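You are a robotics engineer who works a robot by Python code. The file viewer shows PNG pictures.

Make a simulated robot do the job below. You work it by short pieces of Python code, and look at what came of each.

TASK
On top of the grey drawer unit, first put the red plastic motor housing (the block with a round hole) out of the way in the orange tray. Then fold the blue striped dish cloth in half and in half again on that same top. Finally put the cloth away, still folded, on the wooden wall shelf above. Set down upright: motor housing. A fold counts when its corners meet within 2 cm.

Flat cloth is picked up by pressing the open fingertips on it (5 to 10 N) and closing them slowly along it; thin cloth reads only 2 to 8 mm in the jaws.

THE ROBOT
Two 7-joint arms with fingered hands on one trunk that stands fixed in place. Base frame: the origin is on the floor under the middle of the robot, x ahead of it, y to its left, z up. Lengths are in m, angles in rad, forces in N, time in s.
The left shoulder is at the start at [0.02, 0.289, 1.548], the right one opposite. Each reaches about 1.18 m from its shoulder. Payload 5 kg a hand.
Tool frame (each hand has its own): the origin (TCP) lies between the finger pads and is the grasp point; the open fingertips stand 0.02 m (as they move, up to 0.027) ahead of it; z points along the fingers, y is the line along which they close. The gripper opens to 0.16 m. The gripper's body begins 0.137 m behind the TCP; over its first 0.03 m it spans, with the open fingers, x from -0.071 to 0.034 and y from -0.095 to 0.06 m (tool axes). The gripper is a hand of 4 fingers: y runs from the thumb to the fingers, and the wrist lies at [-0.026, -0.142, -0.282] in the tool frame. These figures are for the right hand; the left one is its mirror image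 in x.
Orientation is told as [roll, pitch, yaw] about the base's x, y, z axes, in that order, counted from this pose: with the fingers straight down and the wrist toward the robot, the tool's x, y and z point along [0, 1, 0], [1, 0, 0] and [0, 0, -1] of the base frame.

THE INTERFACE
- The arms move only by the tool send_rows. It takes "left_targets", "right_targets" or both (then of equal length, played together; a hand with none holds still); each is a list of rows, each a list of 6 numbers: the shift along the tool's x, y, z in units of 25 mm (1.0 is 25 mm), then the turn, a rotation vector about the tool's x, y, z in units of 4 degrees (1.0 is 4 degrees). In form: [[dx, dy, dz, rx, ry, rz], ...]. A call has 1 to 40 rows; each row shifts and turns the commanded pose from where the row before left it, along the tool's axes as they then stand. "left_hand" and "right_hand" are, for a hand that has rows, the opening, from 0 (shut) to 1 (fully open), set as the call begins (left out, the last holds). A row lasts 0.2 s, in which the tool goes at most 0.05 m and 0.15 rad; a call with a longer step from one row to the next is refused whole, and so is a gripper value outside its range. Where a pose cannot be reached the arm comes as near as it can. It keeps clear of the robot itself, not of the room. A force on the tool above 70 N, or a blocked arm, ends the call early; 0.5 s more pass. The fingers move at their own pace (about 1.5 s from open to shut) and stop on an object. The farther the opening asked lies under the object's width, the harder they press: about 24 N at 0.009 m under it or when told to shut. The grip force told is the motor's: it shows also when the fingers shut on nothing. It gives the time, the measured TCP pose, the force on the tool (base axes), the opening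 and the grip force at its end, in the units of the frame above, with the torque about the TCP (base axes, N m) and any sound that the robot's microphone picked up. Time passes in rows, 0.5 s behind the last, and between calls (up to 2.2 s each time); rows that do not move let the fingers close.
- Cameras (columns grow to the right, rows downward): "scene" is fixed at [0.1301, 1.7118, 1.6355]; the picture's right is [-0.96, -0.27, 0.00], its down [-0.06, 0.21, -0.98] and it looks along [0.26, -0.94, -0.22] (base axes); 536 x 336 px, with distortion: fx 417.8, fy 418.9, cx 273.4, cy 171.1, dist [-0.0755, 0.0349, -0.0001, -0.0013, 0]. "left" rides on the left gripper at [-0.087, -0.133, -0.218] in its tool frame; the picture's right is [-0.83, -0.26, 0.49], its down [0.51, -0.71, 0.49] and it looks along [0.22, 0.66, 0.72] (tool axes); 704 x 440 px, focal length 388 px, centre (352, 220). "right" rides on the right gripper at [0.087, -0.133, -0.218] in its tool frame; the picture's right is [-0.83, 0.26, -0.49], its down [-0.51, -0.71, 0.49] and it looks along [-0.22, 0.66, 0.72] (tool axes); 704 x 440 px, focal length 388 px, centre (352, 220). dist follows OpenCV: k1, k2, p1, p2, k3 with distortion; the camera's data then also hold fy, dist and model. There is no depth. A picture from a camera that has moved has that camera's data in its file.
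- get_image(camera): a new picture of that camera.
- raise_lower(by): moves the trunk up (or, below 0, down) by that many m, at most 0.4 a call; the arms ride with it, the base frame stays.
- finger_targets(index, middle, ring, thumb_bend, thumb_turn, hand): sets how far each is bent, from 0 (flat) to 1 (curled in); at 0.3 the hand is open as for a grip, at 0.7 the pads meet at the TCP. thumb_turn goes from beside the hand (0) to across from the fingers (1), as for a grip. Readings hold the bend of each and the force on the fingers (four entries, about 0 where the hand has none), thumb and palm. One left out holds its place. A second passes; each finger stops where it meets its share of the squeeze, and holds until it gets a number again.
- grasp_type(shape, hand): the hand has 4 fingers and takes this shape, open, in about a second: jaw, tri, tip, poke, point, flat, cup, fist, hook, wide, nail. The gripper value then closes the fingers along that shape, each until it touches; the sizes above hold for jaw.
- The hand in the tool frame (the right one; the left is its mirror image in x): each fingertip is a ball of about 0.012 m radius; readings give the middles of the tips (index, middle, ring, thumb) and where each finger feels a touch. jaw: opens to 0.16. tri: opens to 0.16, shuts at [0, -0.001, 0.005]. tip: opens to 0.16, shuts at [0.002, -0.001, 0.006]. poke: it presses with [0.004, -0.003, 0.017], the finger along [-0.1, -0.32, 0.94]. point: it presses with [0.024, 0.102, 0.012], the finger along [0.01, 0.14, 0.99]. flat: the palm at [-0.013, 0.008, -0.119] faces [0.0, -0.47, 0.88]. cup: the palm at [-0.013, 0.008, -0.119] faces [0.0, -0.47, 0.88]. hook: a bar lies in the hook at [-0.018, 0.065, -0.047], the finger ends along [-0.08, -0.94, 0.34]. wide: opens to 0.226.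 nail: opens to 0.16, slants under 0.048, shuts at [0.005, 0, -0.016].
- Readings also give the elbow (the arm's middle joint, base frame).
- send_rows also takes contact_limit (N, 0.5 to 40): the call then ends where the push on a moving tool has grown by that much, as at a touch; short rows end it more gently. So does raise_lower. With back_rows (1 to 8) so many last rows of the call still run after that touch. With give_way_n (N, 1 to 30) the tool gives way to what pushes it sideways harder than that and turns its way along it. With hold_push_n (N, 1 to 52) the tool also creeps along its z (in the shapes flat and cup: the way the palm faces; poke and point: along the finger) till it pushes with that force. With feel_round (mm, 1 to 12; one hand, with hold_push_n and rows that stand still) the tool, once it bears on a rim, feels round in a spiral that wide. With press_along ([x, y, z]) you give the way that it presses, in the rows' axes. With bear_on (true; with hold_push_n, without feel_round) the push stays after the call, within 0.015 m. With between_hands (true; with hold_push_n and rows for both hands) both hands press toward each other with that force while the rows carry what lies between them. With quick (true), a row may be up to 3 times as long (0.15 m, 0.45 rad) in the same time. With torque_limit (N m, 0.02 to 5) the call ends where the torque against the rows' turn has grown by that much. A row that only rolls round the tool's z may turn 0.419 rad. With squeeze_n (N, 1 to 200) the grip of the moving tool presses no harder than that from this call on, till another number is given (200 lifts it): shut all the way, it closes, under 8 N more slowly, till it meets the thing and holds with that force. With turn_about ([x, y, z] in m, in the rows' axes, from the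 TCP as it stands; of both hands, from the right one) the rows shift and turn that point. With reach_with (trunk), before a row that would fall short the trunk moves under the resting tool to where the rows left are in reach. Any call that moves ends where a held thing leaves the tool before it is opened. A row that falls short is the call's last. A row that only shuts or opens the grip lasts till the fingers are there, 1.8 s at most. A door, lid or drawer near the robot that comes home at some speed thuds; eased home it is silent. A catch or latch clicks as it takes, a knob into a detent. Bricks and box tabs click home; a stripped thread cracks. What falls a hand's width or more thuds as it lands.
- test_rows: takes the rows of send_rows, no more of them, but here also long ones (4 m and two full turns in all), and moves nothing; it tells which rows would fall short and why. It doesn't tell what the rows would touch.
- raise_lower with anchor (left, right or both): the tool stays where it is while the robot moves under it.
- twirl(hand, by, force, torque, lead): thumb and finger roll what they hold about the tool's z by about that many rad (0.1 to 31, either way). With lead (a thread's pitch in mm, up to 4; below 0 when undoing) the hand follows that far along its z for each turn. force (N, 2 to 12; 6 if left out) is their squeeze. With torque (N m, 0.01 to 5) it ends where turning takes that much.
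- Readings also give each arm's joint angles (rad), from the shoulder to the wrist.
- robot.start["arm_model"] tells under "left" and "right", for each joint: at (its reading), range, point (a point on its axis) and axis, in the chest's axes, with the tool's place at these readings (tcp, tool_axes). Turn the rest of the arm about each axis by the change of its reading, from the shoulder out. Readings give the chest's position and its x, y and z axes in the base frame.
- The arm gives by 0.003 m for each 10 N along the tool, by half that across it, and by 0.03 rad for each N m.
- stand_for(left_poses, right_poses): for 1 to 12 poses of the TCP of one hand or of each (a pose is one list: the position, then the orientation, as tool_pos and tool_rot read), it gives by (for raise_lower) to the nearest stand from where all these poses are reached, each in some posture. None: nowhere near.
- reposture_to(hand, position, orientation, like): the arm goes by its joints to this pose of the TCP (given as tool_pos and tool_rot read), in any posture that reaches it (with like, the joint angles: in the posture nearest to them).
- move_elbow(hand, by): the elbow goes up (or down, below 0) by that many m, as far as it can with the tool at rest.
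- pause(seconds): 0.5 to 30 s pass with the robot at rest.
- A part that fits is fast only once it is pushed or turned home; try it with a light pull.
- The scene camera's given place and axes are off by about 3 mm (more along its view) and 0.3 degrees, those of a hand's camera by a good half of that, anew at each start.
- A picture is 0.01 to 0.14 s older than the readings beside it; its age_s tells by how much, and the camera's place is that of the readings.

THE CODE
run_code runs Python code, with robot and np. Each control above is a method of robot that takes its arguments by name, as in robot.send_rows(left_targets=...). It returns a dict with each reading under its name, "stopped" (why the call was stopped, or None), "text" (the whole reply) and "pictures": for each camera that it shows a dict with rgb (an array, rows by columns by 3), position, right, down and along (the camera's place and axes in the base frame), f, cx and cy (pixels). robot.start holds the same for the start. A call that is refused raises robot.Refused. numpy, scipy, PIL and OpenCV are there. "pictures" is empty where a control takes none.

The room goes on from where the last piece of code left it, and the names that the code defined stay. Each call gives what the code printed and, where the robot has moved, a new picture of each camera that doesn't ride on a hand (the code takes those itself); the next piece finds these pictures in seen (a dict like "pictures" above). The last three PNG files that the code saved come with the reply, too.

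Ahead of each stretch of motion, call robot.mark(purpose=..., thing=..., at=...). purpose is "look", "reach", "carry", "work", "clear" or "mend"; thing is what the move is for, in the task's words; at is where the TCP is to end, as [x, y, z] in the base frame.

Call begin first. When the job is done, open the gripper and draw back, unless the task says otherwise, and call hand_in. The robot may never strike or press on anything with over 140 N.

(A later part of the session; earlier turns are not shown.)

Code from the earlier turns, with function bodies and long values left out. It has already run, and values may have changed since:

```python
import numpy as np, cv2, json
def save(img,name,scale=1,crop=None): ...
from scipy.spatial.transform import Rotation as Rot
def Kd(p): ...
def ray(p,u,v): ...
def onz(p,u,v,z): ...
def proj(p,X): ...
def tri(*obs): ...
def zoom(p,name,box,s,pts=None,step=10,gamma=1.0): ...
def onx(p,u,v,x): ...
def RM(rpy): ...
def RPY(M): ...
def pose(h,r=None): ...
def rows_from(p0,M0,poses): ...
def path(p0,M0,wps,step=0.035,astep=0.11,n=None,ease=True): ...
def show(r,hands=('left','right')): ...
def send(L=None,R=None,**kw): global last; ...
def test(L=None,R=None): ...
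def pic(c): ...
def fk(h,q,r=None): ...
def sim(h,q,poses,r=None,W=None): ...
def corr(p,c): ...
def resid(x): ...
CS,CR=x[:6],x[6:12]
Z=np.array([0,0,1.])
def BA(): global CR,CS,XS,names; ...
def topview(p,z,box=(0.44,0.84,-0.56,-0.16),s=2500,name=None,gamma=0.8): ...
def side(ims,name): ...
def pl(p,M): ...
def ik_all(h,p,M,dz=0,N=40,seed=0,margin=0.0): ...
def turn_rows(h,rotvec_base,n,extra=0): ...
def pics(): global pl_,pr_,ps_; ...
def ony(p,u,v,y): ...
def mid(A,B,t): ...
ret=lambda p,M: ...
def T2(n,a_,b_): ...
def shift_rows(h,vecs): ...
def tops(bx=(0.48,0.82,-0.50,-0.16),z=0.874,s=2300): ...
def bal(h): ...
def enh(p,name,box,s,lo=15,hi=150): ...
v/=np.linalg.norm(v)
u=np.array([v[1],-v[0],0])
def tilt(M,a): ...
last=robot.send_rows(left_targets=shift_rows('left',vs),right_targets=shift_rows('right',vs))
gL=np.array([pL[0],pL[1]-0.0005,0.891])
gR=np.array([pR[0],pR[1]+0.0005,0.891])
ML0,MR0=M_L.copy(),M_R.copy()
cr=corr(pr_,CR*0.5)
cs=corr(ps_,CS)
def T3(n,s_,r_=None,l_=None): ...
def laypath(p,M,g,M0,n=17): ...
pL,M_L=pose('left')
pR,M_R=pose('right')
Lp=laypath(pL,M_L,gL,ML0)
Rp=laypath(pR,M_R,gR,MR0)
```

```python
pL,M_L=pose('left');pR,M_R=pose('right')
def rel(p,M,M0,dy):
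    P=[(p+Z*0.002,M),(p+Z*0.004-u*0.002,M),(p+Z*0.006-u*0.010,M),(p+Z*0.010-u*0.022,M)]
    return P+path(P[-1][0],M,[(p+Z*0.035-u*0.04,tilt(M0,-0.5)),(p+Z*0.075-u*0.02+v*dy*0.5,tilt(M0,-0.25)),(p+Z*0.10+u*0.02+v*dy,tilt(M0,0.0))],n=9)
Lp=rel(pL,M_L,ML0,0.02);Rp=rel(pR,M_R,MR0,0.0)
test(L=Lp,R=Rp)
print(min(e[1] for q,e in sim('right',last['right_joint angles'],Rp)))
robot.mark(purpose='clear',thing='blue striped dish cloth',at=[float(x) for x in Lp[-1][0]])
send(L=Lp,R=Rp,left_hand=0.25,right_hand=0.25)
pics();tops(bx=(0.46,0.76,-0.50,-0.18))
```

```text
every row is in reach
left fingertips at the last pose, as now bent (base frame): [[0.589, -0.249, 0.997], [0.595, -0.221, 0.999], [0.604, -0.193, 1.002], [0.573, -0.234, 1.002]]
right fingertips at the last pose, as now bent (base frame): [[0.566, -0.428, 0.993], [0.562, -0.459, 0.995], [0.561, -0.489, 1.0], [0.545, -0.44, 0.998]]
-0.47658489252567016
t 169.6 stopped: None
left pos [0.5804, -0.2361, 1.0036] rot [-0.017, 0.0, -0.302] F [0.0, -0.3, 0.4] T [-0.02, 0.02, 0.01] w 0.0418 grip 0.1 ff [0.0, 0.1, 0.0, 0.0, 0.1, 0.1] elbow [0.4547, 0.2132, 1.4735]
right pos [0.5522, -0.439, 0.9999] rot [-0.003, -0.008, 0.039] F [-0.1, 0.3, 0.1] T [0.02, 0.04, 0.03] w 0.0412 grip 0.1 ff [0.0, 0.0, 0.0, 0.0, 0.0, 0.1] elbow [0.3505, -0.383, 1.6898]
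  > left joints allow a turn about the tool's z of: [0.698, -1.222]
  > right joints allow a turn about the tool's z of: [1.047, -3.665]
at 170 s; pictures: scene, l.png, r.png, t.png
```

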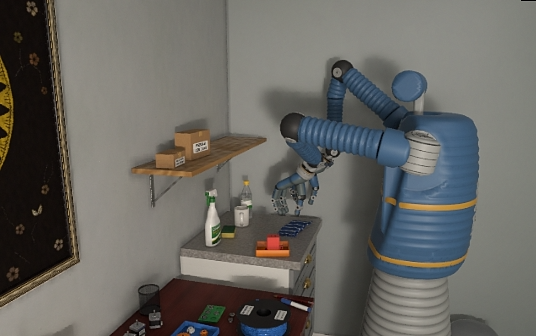

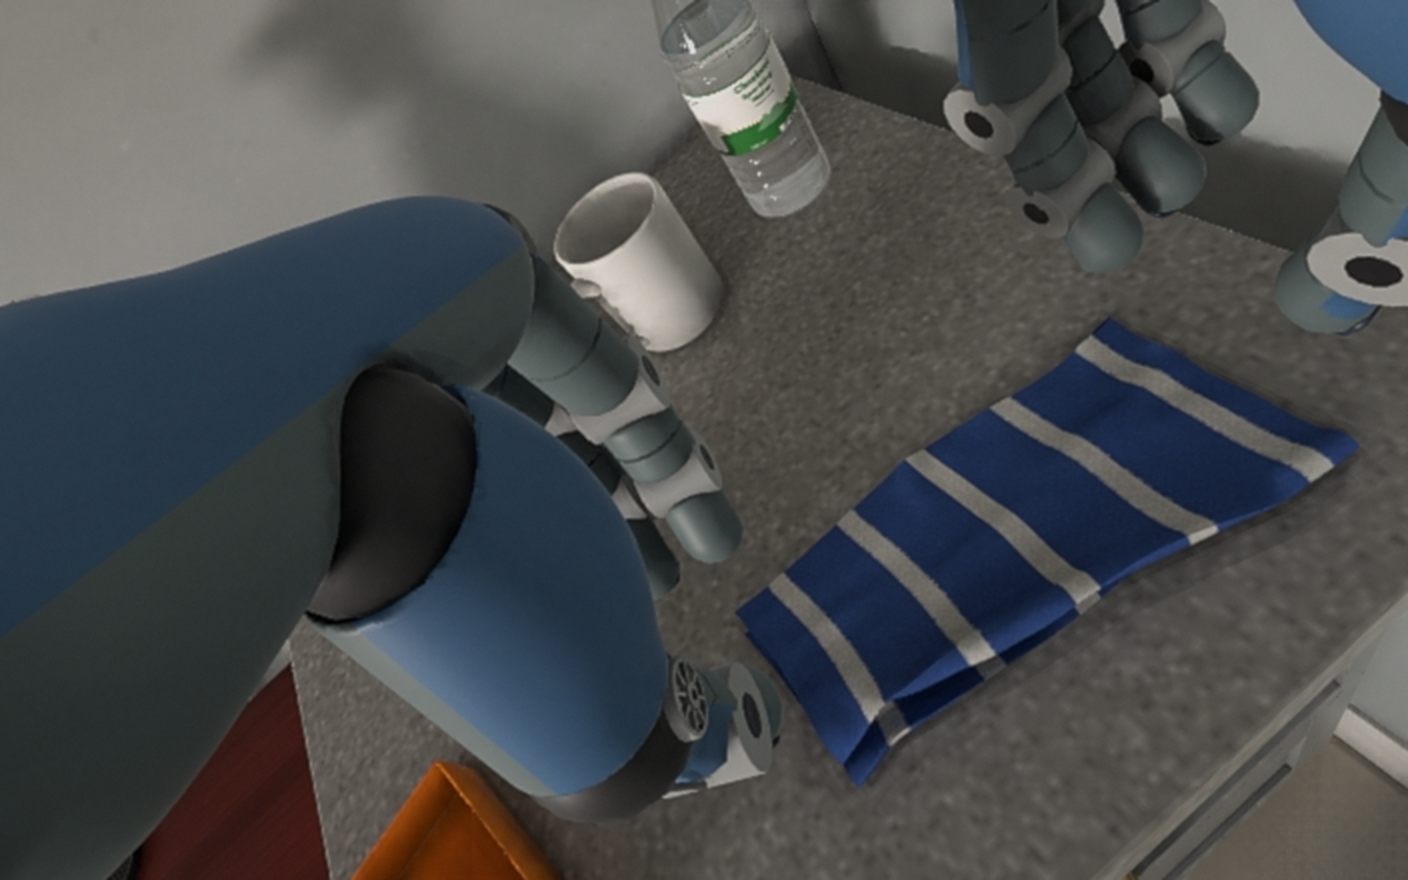

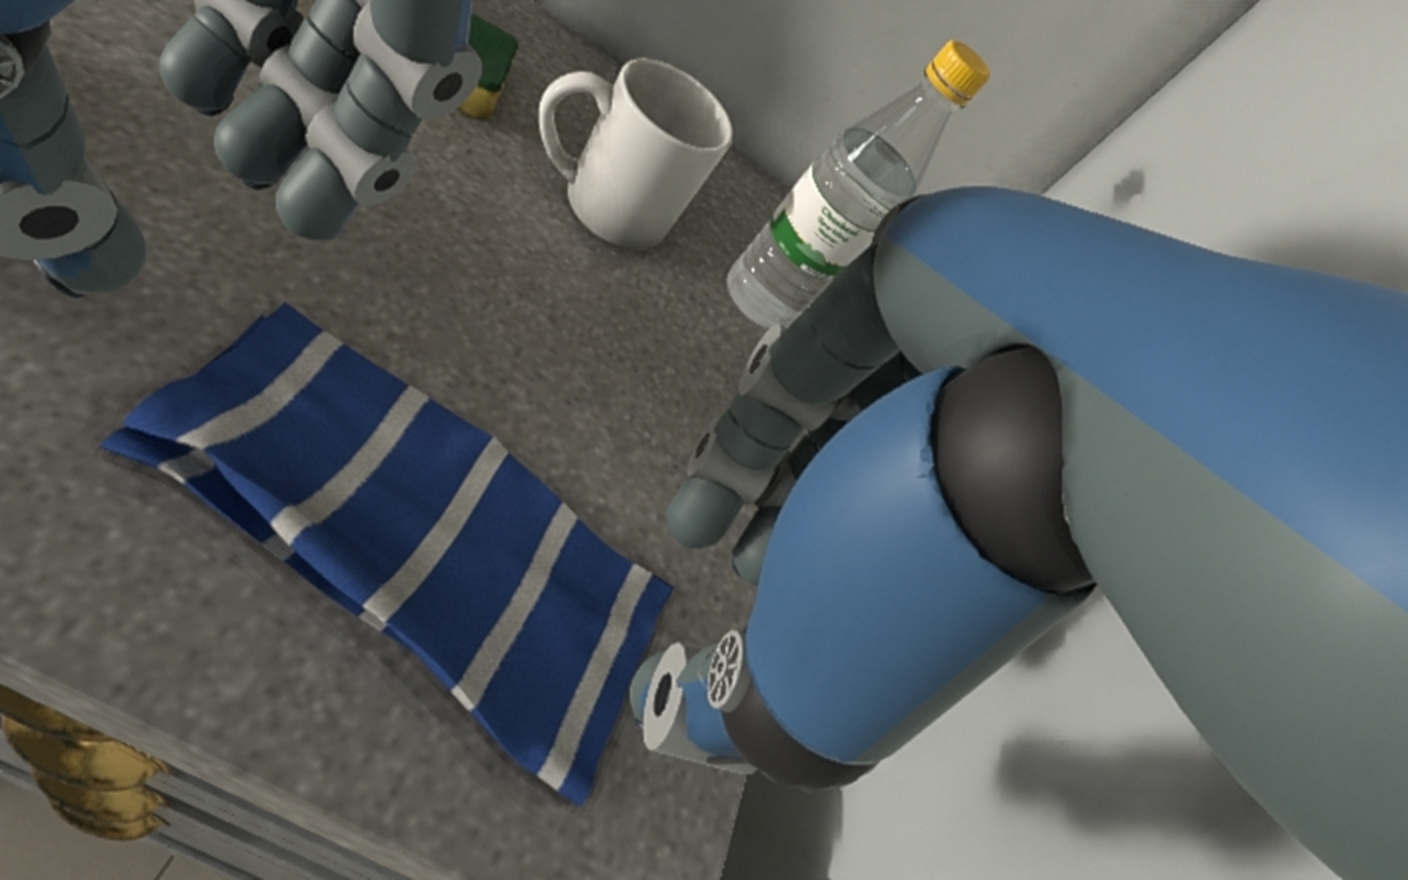

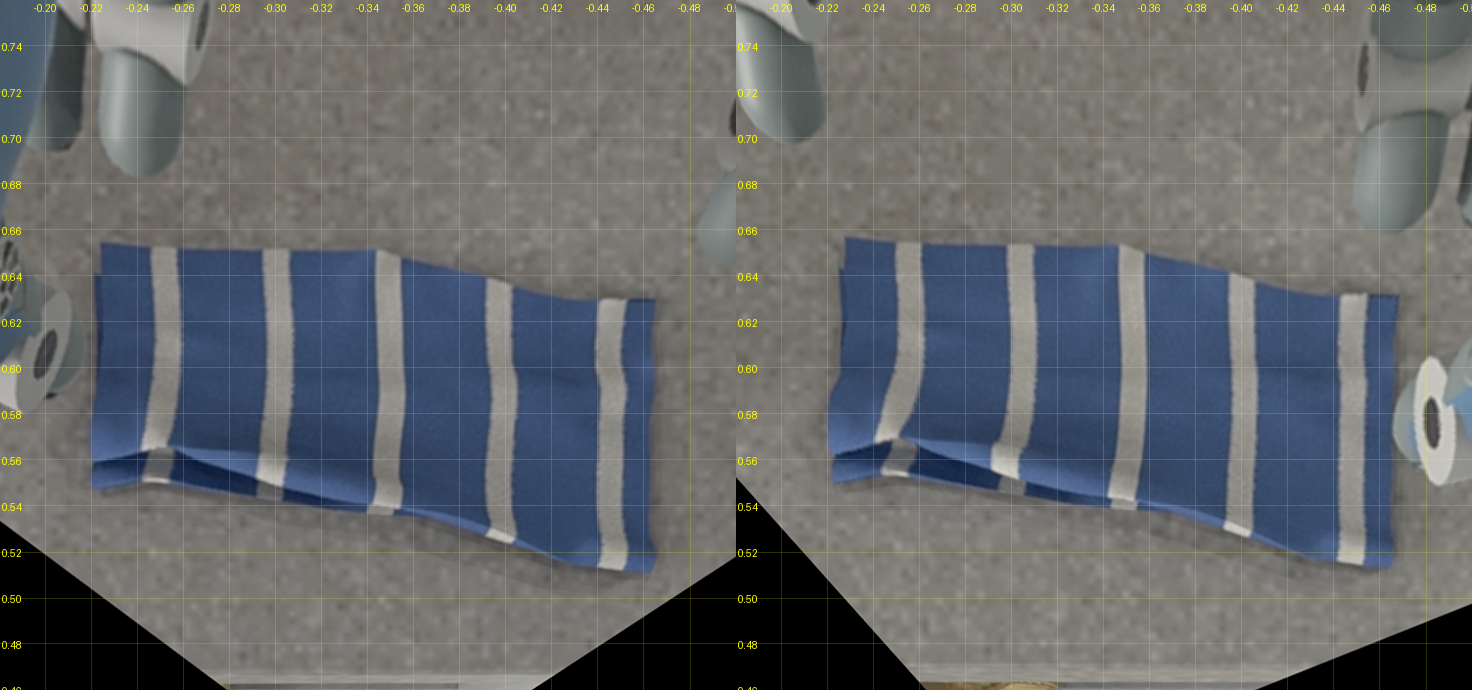

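```python
cr=corr(pr_,CR*0.5);cs=corr(ps_,CS)
for n,a,b in (('L top corner',(143,151.5),(368,306)),('L bottom corner',(131,159),(374,317)),('R corner',(336,294),(555,159)),('R fold',(291,402),(679,221)),('L near pleat',(51,223),(430,393)),('L far pleat',(62,212),(422,383)),('s3 far',(249,221),(458,228)),('s3 fold',(186,310),(544,302))):
    X,e=tri((cr,*a),(pl_,*b));print(n,X,e,onz(cr,*a,0.876),onz(pl_,*b,0.876))
zoom(pl_,'z1.png',(350,270,530,410),7,gamma=0.6)
zoom(pr_,'z2.png',(30,130,230,330),5,gamma=0.6)
g2=np.array([0.592,-0.345,0.895]);M2=RM([0,0,np.radians(87)])
pL,M_L=pose('left');pR,M_R=pose('right')
vL=np.array([0.57,-0.08,1.06]);MvL=RM([0,0,np.radians(-40)])
Lp=path(pL,M_L,[(vL,MvL)],n=9);Lp=Lp+[Lp[-1]]*8
Rp=path(pR,M_R,[(np.array([0.575,-0.39,0.985]),RM([0,0,np.radians(40)])),(g2+Z*0.03,M2)],n=17)
test(L=Lp,R=Rp)
s=sim('right',last['right_joint angles'],Rp)
for q,e in s[::4]: print(q.round(2),e.round(3))
s=sim('left',last['left_joint angles'],Lp);print(s[-1])
```

```text
L top corner [ 0.6662 -0.2222  0.8575] [0.0018, 0.0018] [ 0.6552 -0.2293  0.876 ] [ 0.6523 -0.2246  0.876 ]
L bottom corner [ 0.6507 -0.2201  0.8577] [0.0017, 0.0017] [ 0.6404 -0.2273  0.876 ] [ 0.6378 -0.2226  0.876 ]
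R corner [ 0.6358 -0.4711  0.8633] [0.0012, 0.0012] [ 0.6292 -0.4676  0.876 ] [ 0.6272 -0.4636  0.876 ]
R fold [ 0.5136 -0.4655  0.8721] [0.0011, 0.0011] [ 0.5135 -0.4647  0.876 ] [ 0.5116 -0.463   0.876 ]
L near pleat [ 0.5512 -0.2201  0.8666] [0.0019, 0.0019] [ 0.5494 -0.2241  0.876 ] [ 0.5462 -0.2212  0.876 ]
L far pleat [ 0.5614 -0.2206  0.8706] [0.0025, 0.0025] [ 0.5617 -0.2232  0.876 ] [ 0.5569 -0.2209  0.876 ]
s3 far [ 0.652  -0.3502  0.8705] [0.0021, 0.0021] [ 0.6506 -0.3508  0.876 ] [ 0.6462 -0.3482  0.876 ]
s3 fold [ 0.5429 -0.3479  0.862 ] [0.002, 0.002] [ 0.5397 -0.3488  0.876 ] [ 0.5366 -0.3445  0.876 ]
every row is in reach
left fingertips at the last pose, as now bent (base frame): [[0.587, -0.108, 1.054], [0.606, -0.086, 1.054], [0.625, -0.064, 1.06], [0.543, -0.058, 1.056]]
right fingertips at the last pose, as now bent (base frame): [[0.584, -0.313, 0.918], [0.614, -0.315, 0.918], [0.644, -0.316, 0.924], [0.592, -0.38, 0.92]]
[ 2.34  0.2  -0.37  2.21 -0.69  0.62  0.28] [ 0.353 -0.394  1.683]
[ 2.35  0.34 -0.29  2.09 -1.12  0.52  0.28] [ 0.34  -0.449  1.673]
[ 2.28  0.38 -0.23  1.93 -1.69  0.55  0.51] [ 0.353 -0.464  1.646]
[ 2.15  0.29 -0.22  1.74 -2.    0.76  0.56] [ 0.395 -0.426  1.606]
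[ 2.03  0.23 -0.21  1.58 -2.17  0.91  0.52] [ 0.422 -0.4    1.565]
(array([ 1.9206,  0.3102,  1.0439,  1.9853, -2.1307, -0.7449,  1.3108]), array([0.4335, 0.395 , 1.536 ]))
at 170 s; pictures: scene, z1.png, z2.png
```

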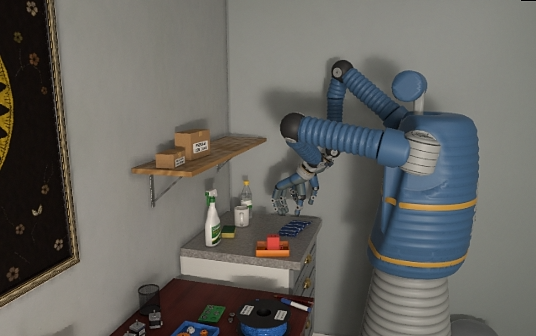

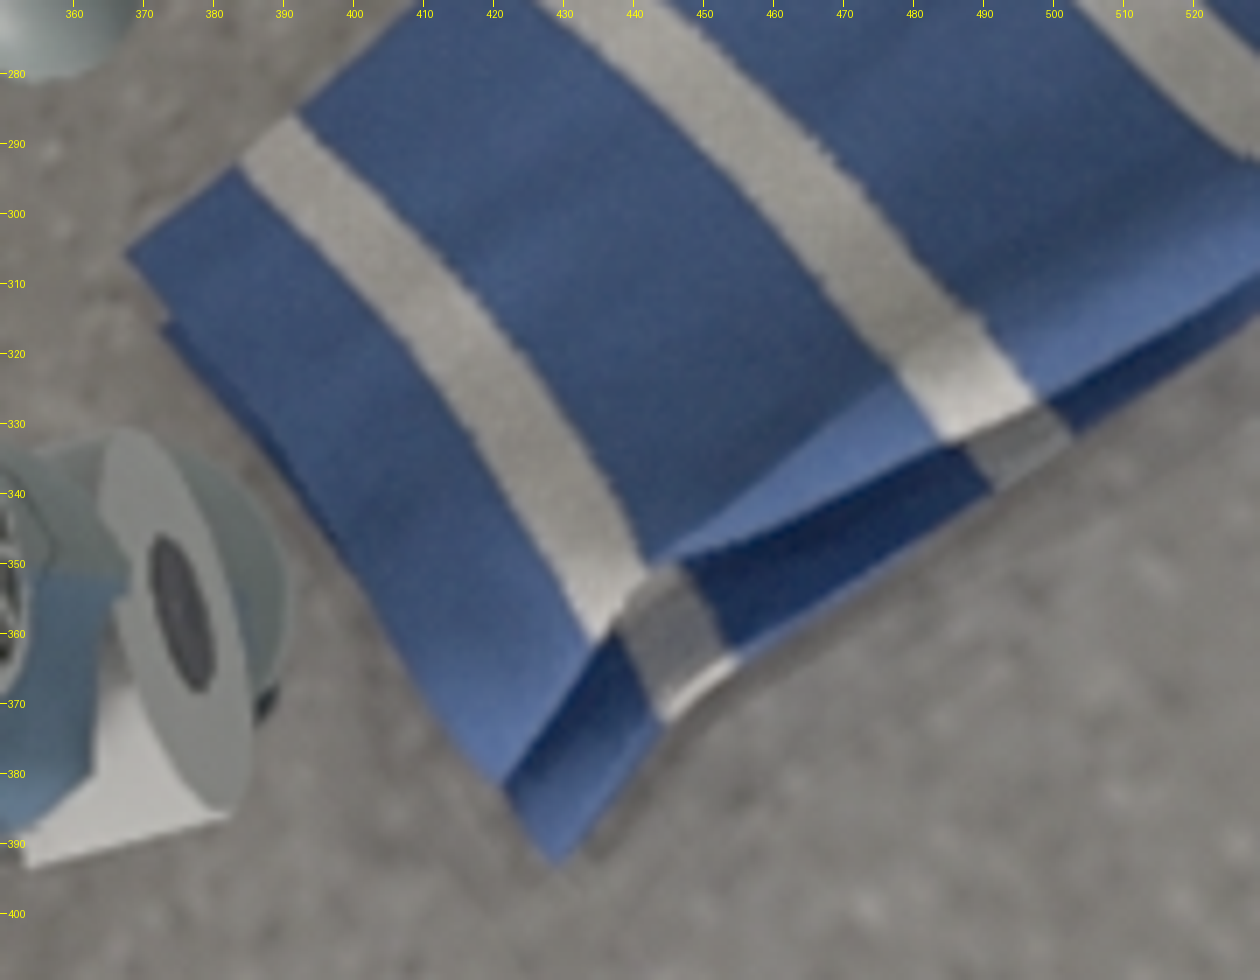

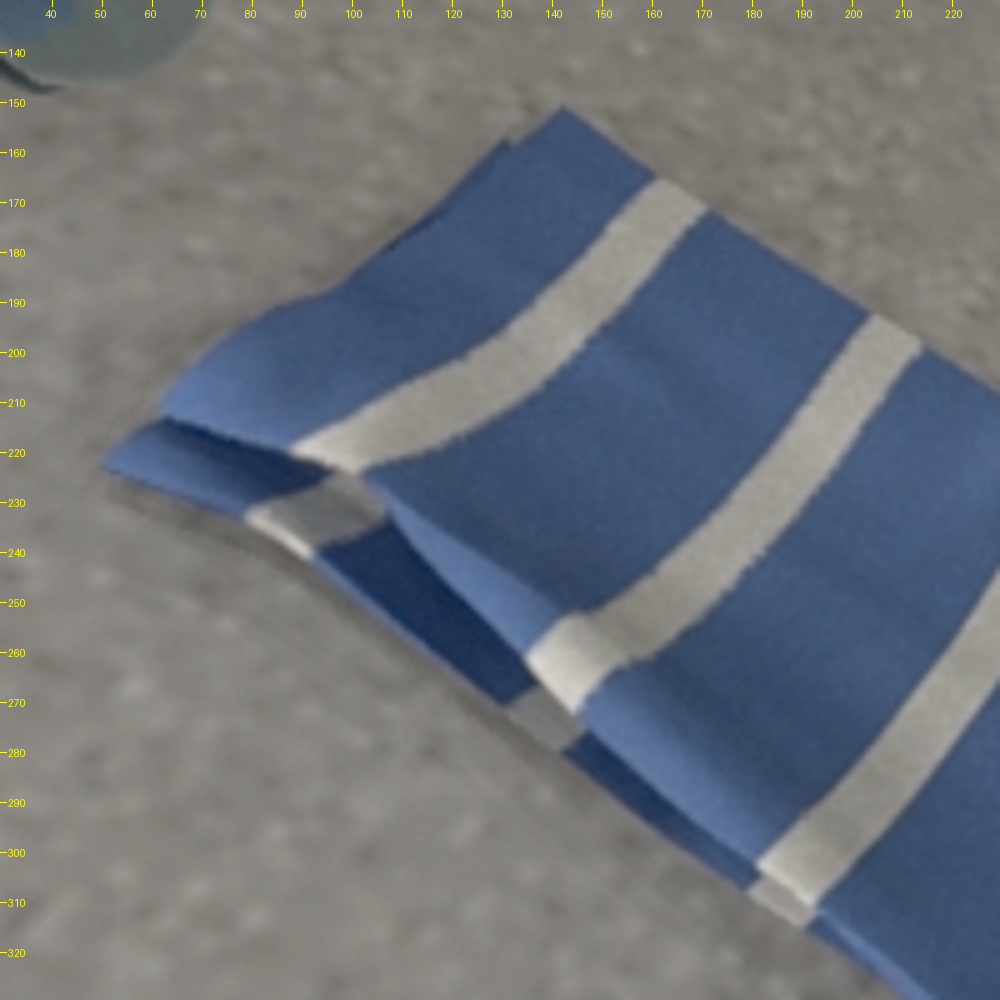

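```python
M2=RM([0,0,np.radians(87)]);M2=Rot.from_rotvec(-0.002*M2[:,0]).as_matrix()@M2
g2=np.array([0.593,-0.344,0.895])
pL,M_L=pose('left');pR,M_R=pose('right')
Lp=path(pL,M_L,[(vL,MvL)],n=9);Lp=Lp+[Lp[-1]]*7
Rp=path(pR,M_R,[(np.array([0.572,-0.40,0.985]),RM([0,0,np.radians(42)])),(g2+Z*0.03,M2)],n=16)
print(max(np.linalg.norm(Rot.from_matrix(a[1].T@b[1]).as_rotvec()) for a,b in zip(Rp,Rp[1:])))
robot.mark(purpose='reach',thing='blue striped dish cloth',at=[float(x) for x in g2])
send(L=Lp,R=Rp,right_hand=0.38)
pics();tops(bx=(0.46,0.72,-0.50,-0.18));print(last['right_fingertips'])
```

```text
0.10419023402695979
t 173.1 stopped: None
left pos [0.5696, -0.0791, 1.0607] rot [0.002, 0.003, -0.695] F [0.1, 0.7, -0.2] T [0.01, 0.01, -0.01] w 0.0418 grip 0.0 ff [0.0, 0.1, 0.1, 0.0, 0.1, 0.0] elbow [0.4327, 0.4009, 1.538]
right pos [0.593, -0.3438, 0.9256] rot [0.003, 0.003, 1.526] F [-0.3, -0.6, -0.8] T [0.01, 0.04, 0.02] w 0.0587 grip 0.1 ff [0.0, 0.0, 0.0, 0.0, 0.1, 0.0] elbow [0.4228, -0.3922, 1.5756]
  > left joints allow a turn about the tool's z of: [0.349, -2.269]
  > right joints allow a turn about the tool's z of: [2.443, -2.094]
[[0.0111, 0.0417, 0.0061], [-0.0202, 0.0418, 0.0063], [-0.0491, 0.0433, -0.0003], [-0.0005, -0.0445, 0.0051]]
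at 173 s; pictures: scene, l.png, r.png, t.png
```

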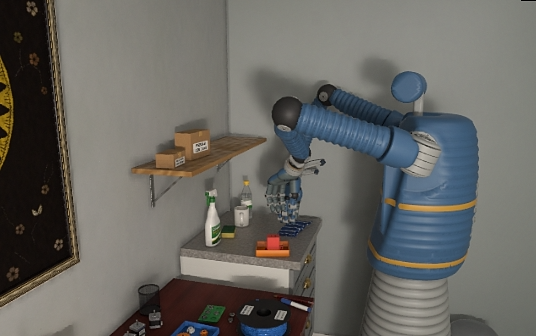

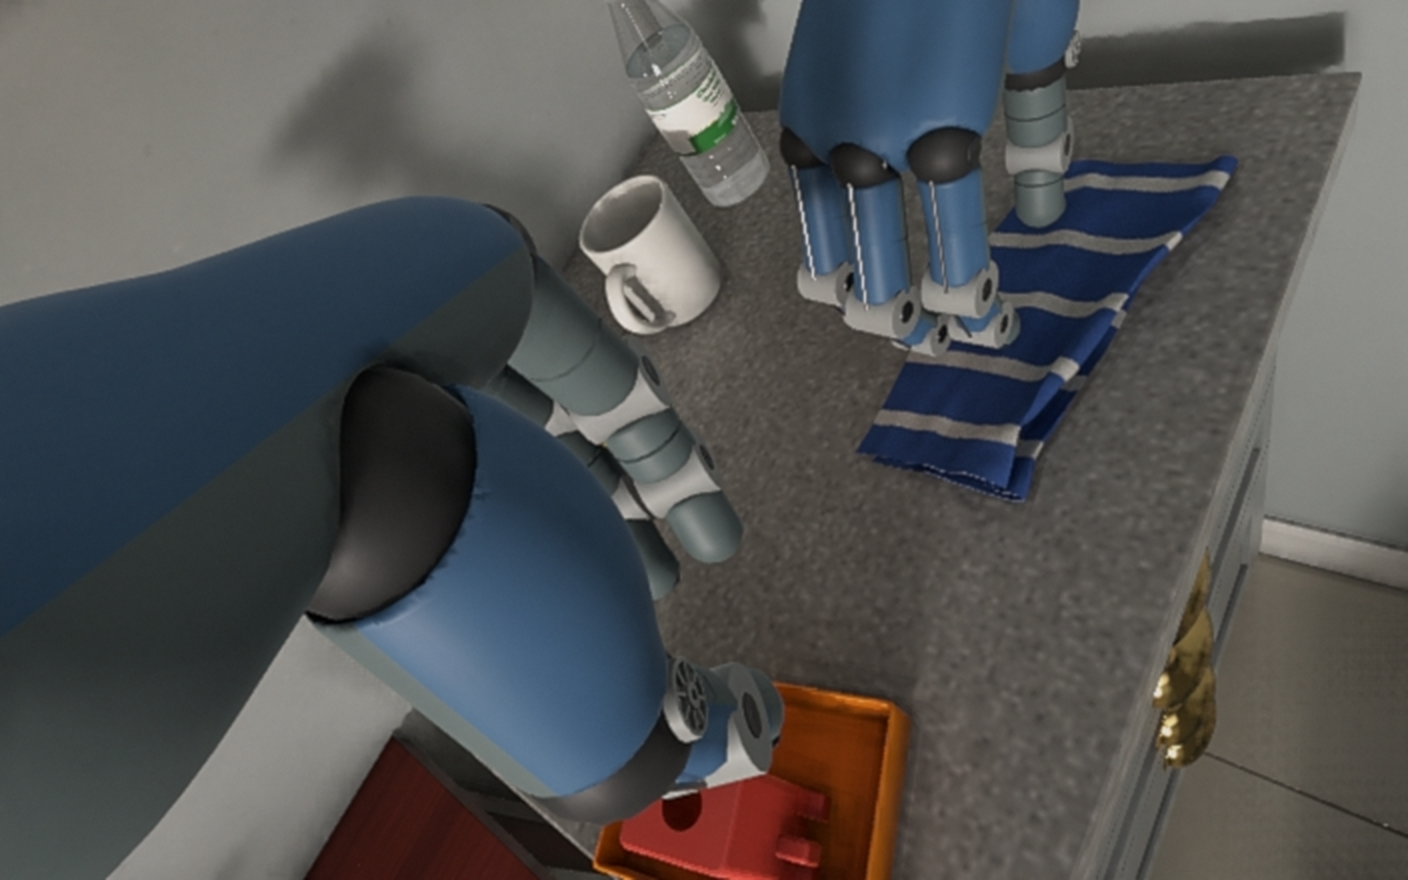

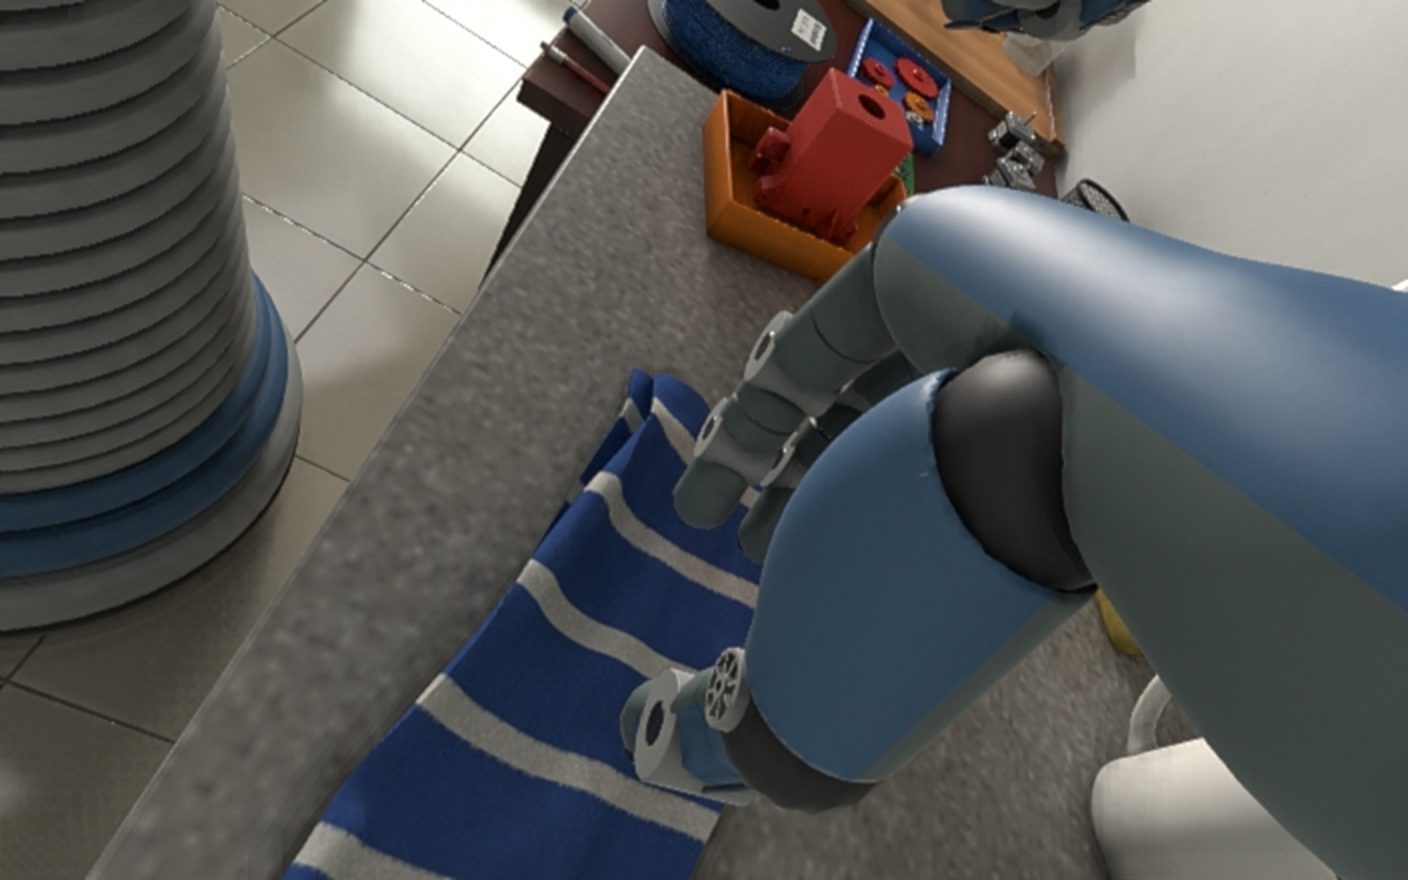

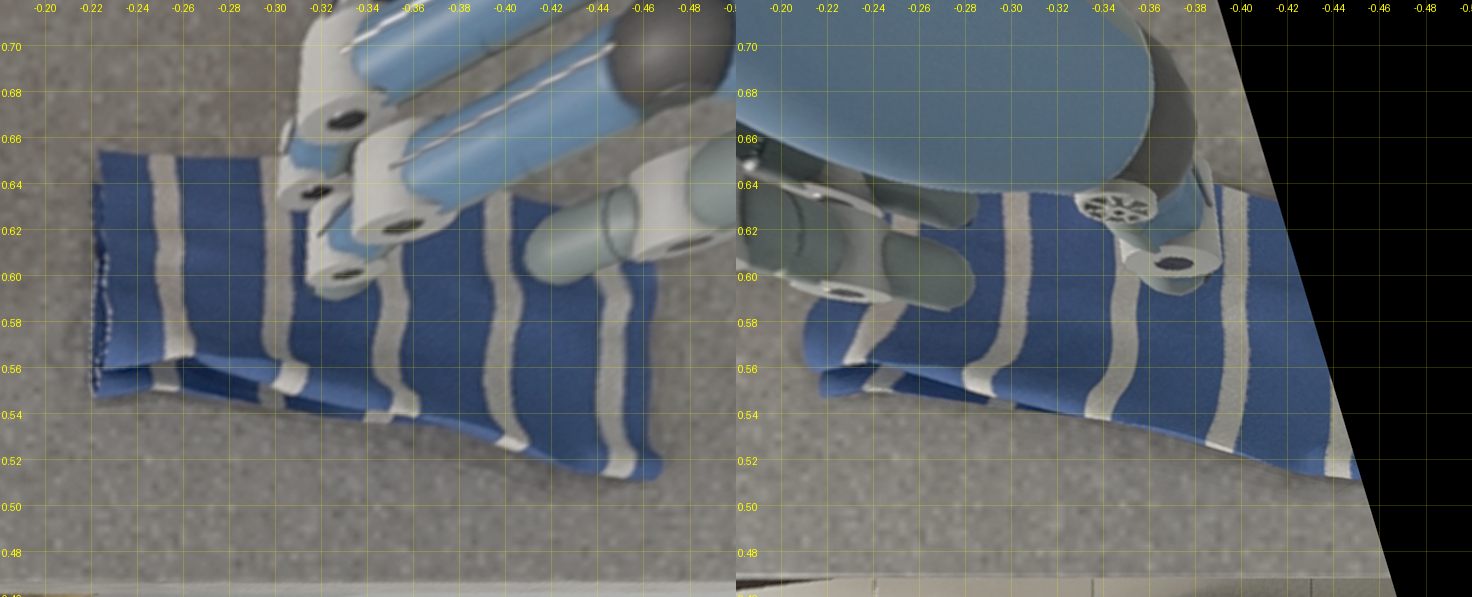

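```python
zoom(pl_,'z1.png',(420,170,560,265),10,gamma=0.6)
cr=corr(pr_,CR*0.5)
T2('near pleat end',(318,185),(512,249));T2('far pleat end',(330,188),(505,243));T2('s3 fold top',(266,282),(556,150));T2('s2 top',(302,238),(532,185))
```

```text
near pleat end [ 0.5476 -0.2209  0.8768] [0.0011, 0.0011]
far pleat end [ 0.5566 -0.2231  0.883 ] [0.0027, 0.0027]
s3 fold top [ 0.5387 -0.3431  0.8922] [0.001, 0.001]
s2 top [ 0.5497 -0.2945  0.8914] [0.0007, 0.0007]
at 173 s; pictures: z1.png
```

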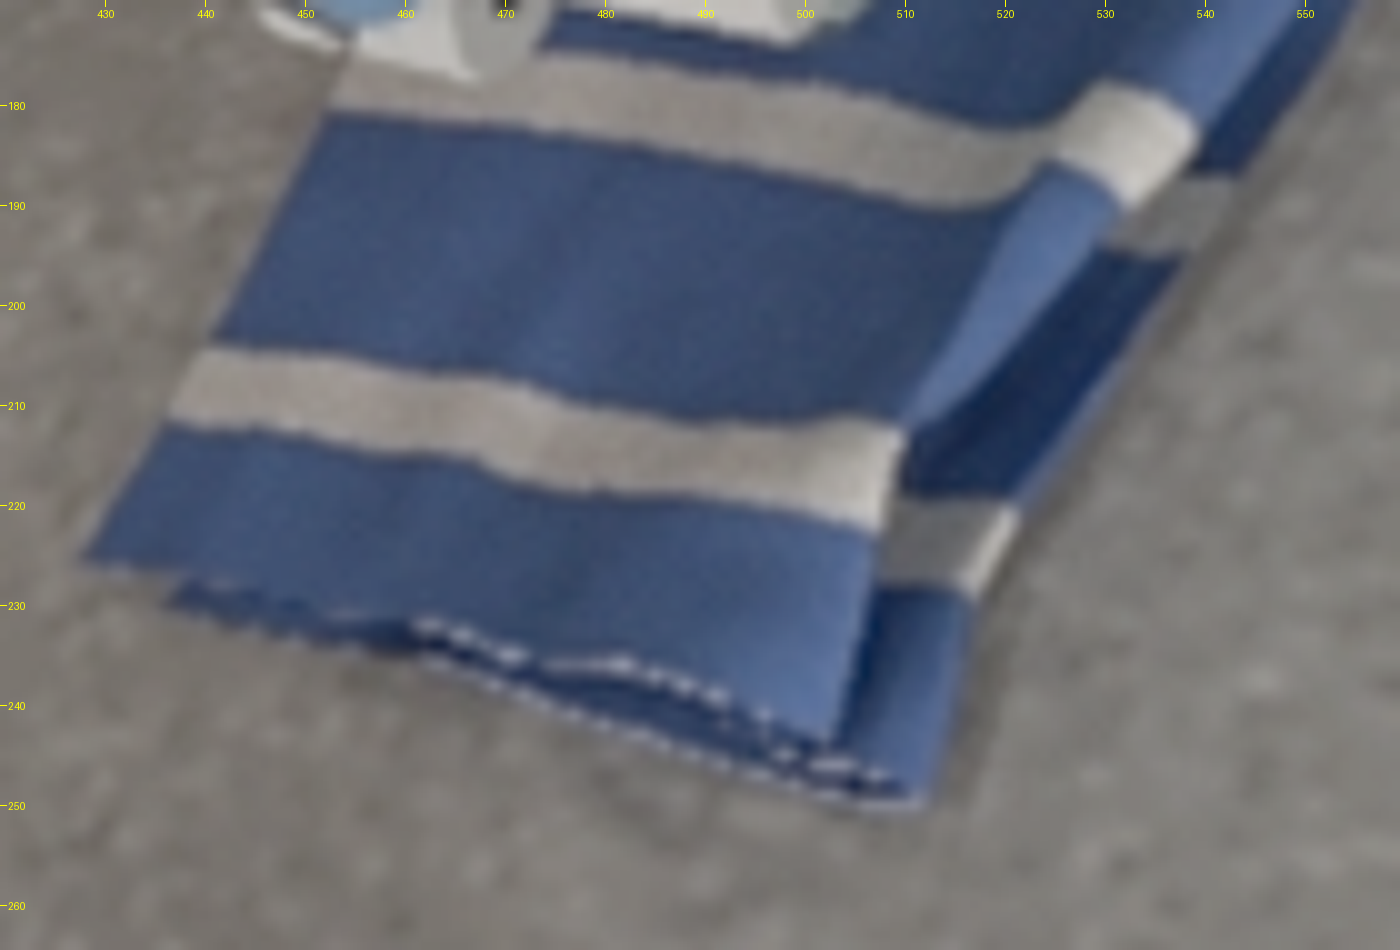

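```python
pR,M_R=pose('right')
g2=np.array([0.593,-0.3435,0.897])
send(R=path(pR,M_R,[(g2,M2)],n=4))
last=robot.send_rows(right_targets=[[0]*6]*4,hold_push_n=8);show(last,['right'])
print(bal('right'),last['right_fingertips'])
```

```text
t 174.5 stopped: None
right pos [0.5946, -0.3428, 0.8965] rot [-0.003, -0.001, 1.513] F [0.1, 0.3, 0.5] T [-0.05, 0.0, 0.01] w 0.0587 grip 0.1 ff [0.1, 0.0, 0.0, 0.1, 0.0, 0.0] elbow [0.4291, -0.3975, 1.5507]
  > right joints allow a turn about the tool's z of: [2.443, -2.094]
t 175.6 stopped: None
right pos [0.5947, -0.3425, 0.8912] rot [-0.003, 0.001, 1.513] F [-2.2, 0.0, 10.0] T [-0.08, 0.07, 0.01] w 0.0589 grip 0.0 ff [0.0, 0.0, 0.0, 0.0, 0.0, 0.1] elbow [0.43, -0.3952, 1.5464]
  > right joints allow a turn about the tool's z of: [2.443, -2.094]
(5.8, 4.2) [[0.0111, 0.0417, 0.0061], [-0.0202, 0.0418, 0.0063], [-0.0491, 0.0433, -0.0003], [-0.0005, -0.0445, 0.0051]]
at 176 s; pictures: scene
```

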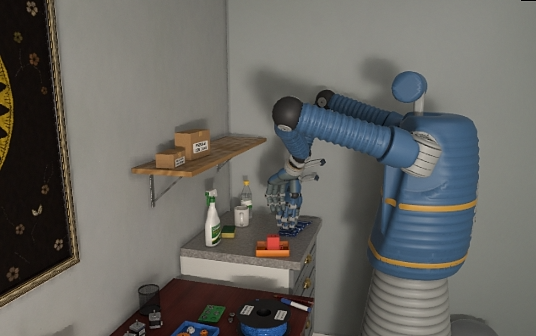

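```python
robot.mark(purpose='work',thing='blue striped dish cloth',at=[0.594,-0.343,0.891])
last=robot.send_rows(right_targets=[[0]*6]*4,right_hand=0.23,hold_push_n=8);show(last,['right'])
print(bal('right'),last['right_fingertips'])
pics();tops(bx=(0.46,0.72,-0.50,-0.18))
```

```text
t 177.0 stopped: None
right pos [0.5956, -0.343, 0.8896] rot [-0.003, -0.005, 1.514] F [-0.2, 0.5, 3.8] T [0.09, 0.02, 0.01] w 0.0315 grip 5.0 ff [0.0, 0.0, 0.0, 0.0, 0.0, 0.1] elbow [0.4279, -0.3971, 1.5471]
  > right joints allow a turn about the tool's z of: [2.443, -2.094]
(0.3, 3.5) [[0.0104, 0.0234, 0.0049], [-0.0191, 0.0254, 0.0049], [-0.0488, 0.0237, -0.0002], [0.0016, -0.0211, 0.0018]]
at 177 s; pictures: scene, l.png, r.png, t.png
```

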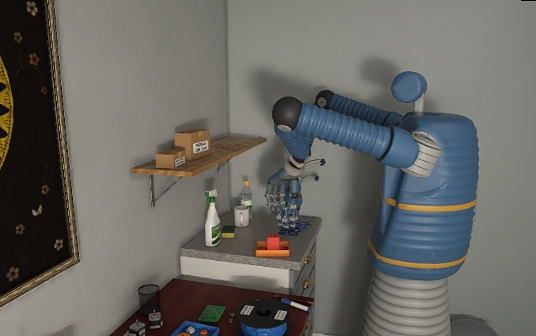

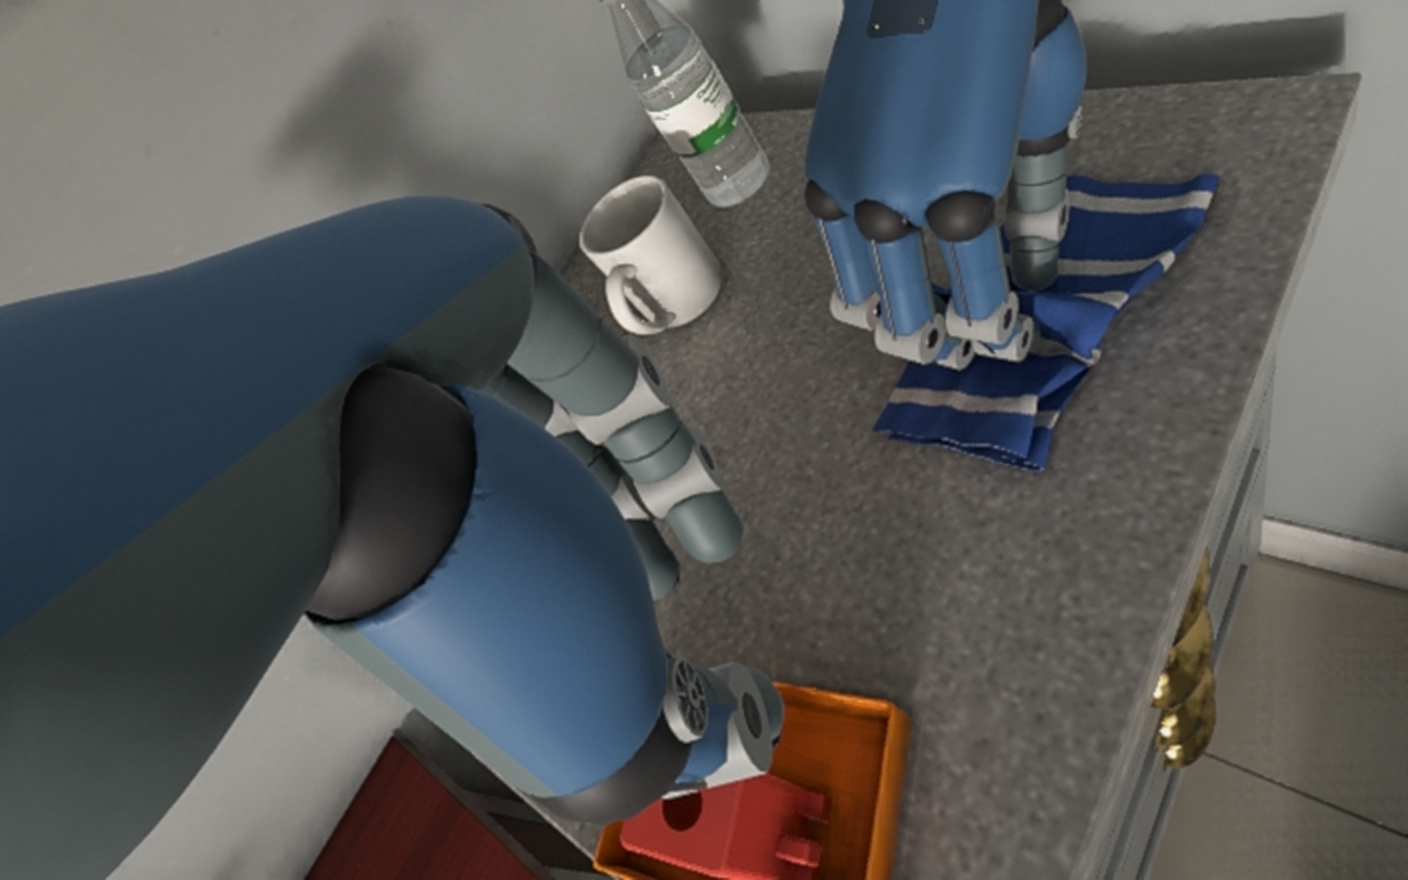

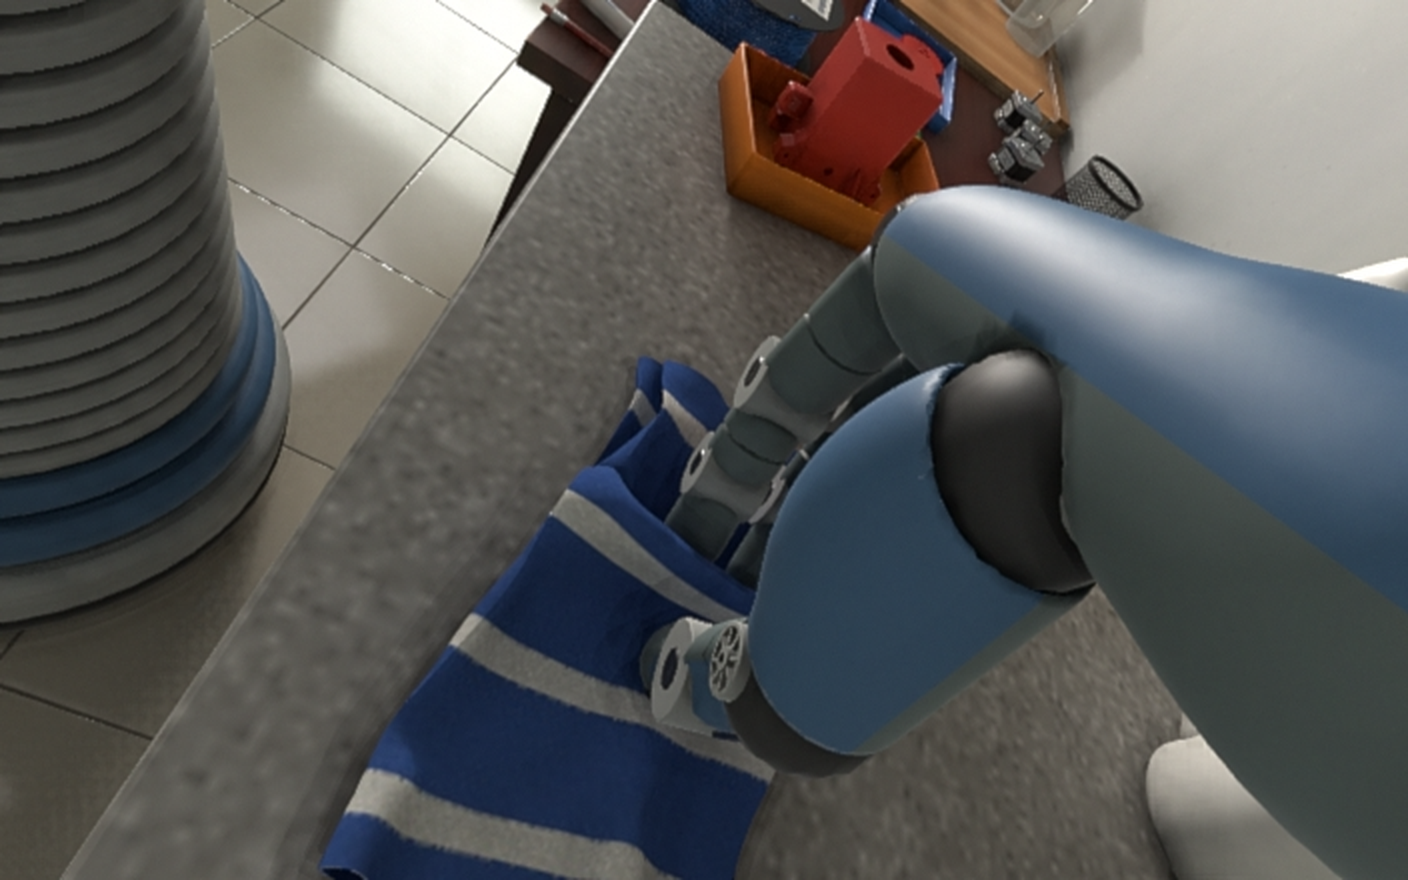

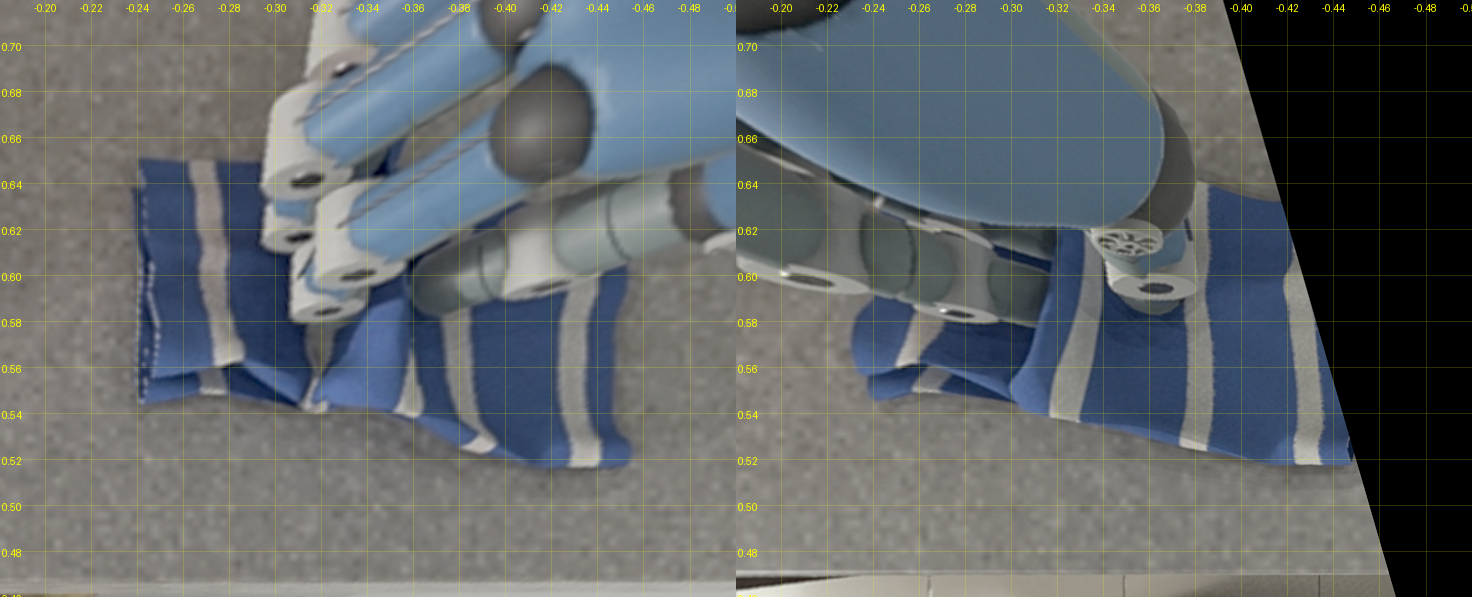

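```python
xr=pose('right')[1][:,0].copy()
last=robot.send_rows(right_targets=turn_rows('right',-xr*0.008,1,2),hold_push_n=8);show(last,['right'])
print(bal('right'),last['right_fingertips'])
if not last['stopped']:
    last=robot.send_rows(right_targets=[[0]*6]*4,right_hand=0,hold_push_n=8);show(last,['right'])
    print(last['right_fingertips'])
pics();tops(bx=(0.46,0.72,-0.50,-0.18))
```

```text
t 178.6 stopped: None
right pos [0.5942, -0.3428, 0.8901] rot [-0.004, -0.007, 1.513] F [-0.8, 1.1, 8.2] T [-0.08, 0.06, -0.01] w 0.026 grip 0.8 ff [0.1, 0.1, 0.0, 0.0, 0.0, 0.1] elbow [0.4279, -0.3971, 1.5471]
  > right joints allow a turn about the tool's z of: [2.443, -2.269]
(5.8, 2.4) [[0.0108, 0.023, 0.0055], [-0.0189, 0.0227, 0.0061], [-0.0493, 0.0184, -0.0003], [-0.0003, -0.0271, 0.0036]]
t 180.2 stopped: None
right pos [0.595, -0.3435, 0.8903] rot [0.0, -0.011, 1.514] F [-1.2, -0.9, 10.2] T [0.14, 0.1, 0.05] w 0.0082 grip 24.2 ff [0.0, 0.1, 0.0, 0.1, 0.0, 0.0] elbow [0.4312, -0.3988, 1.5422]
  > right joints allow a turn about the tool's z of: [2.443, -2.269]
[[0.0098, 0.0142, 0.0044], [-0.0186, 0.0091, 0.0042], [-0.0487, 0.0103, 0.0006], [0.0009, -0.0107, 0.0024]]
at 180 s; pictures: scene, l.png, r.png, t.png
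```

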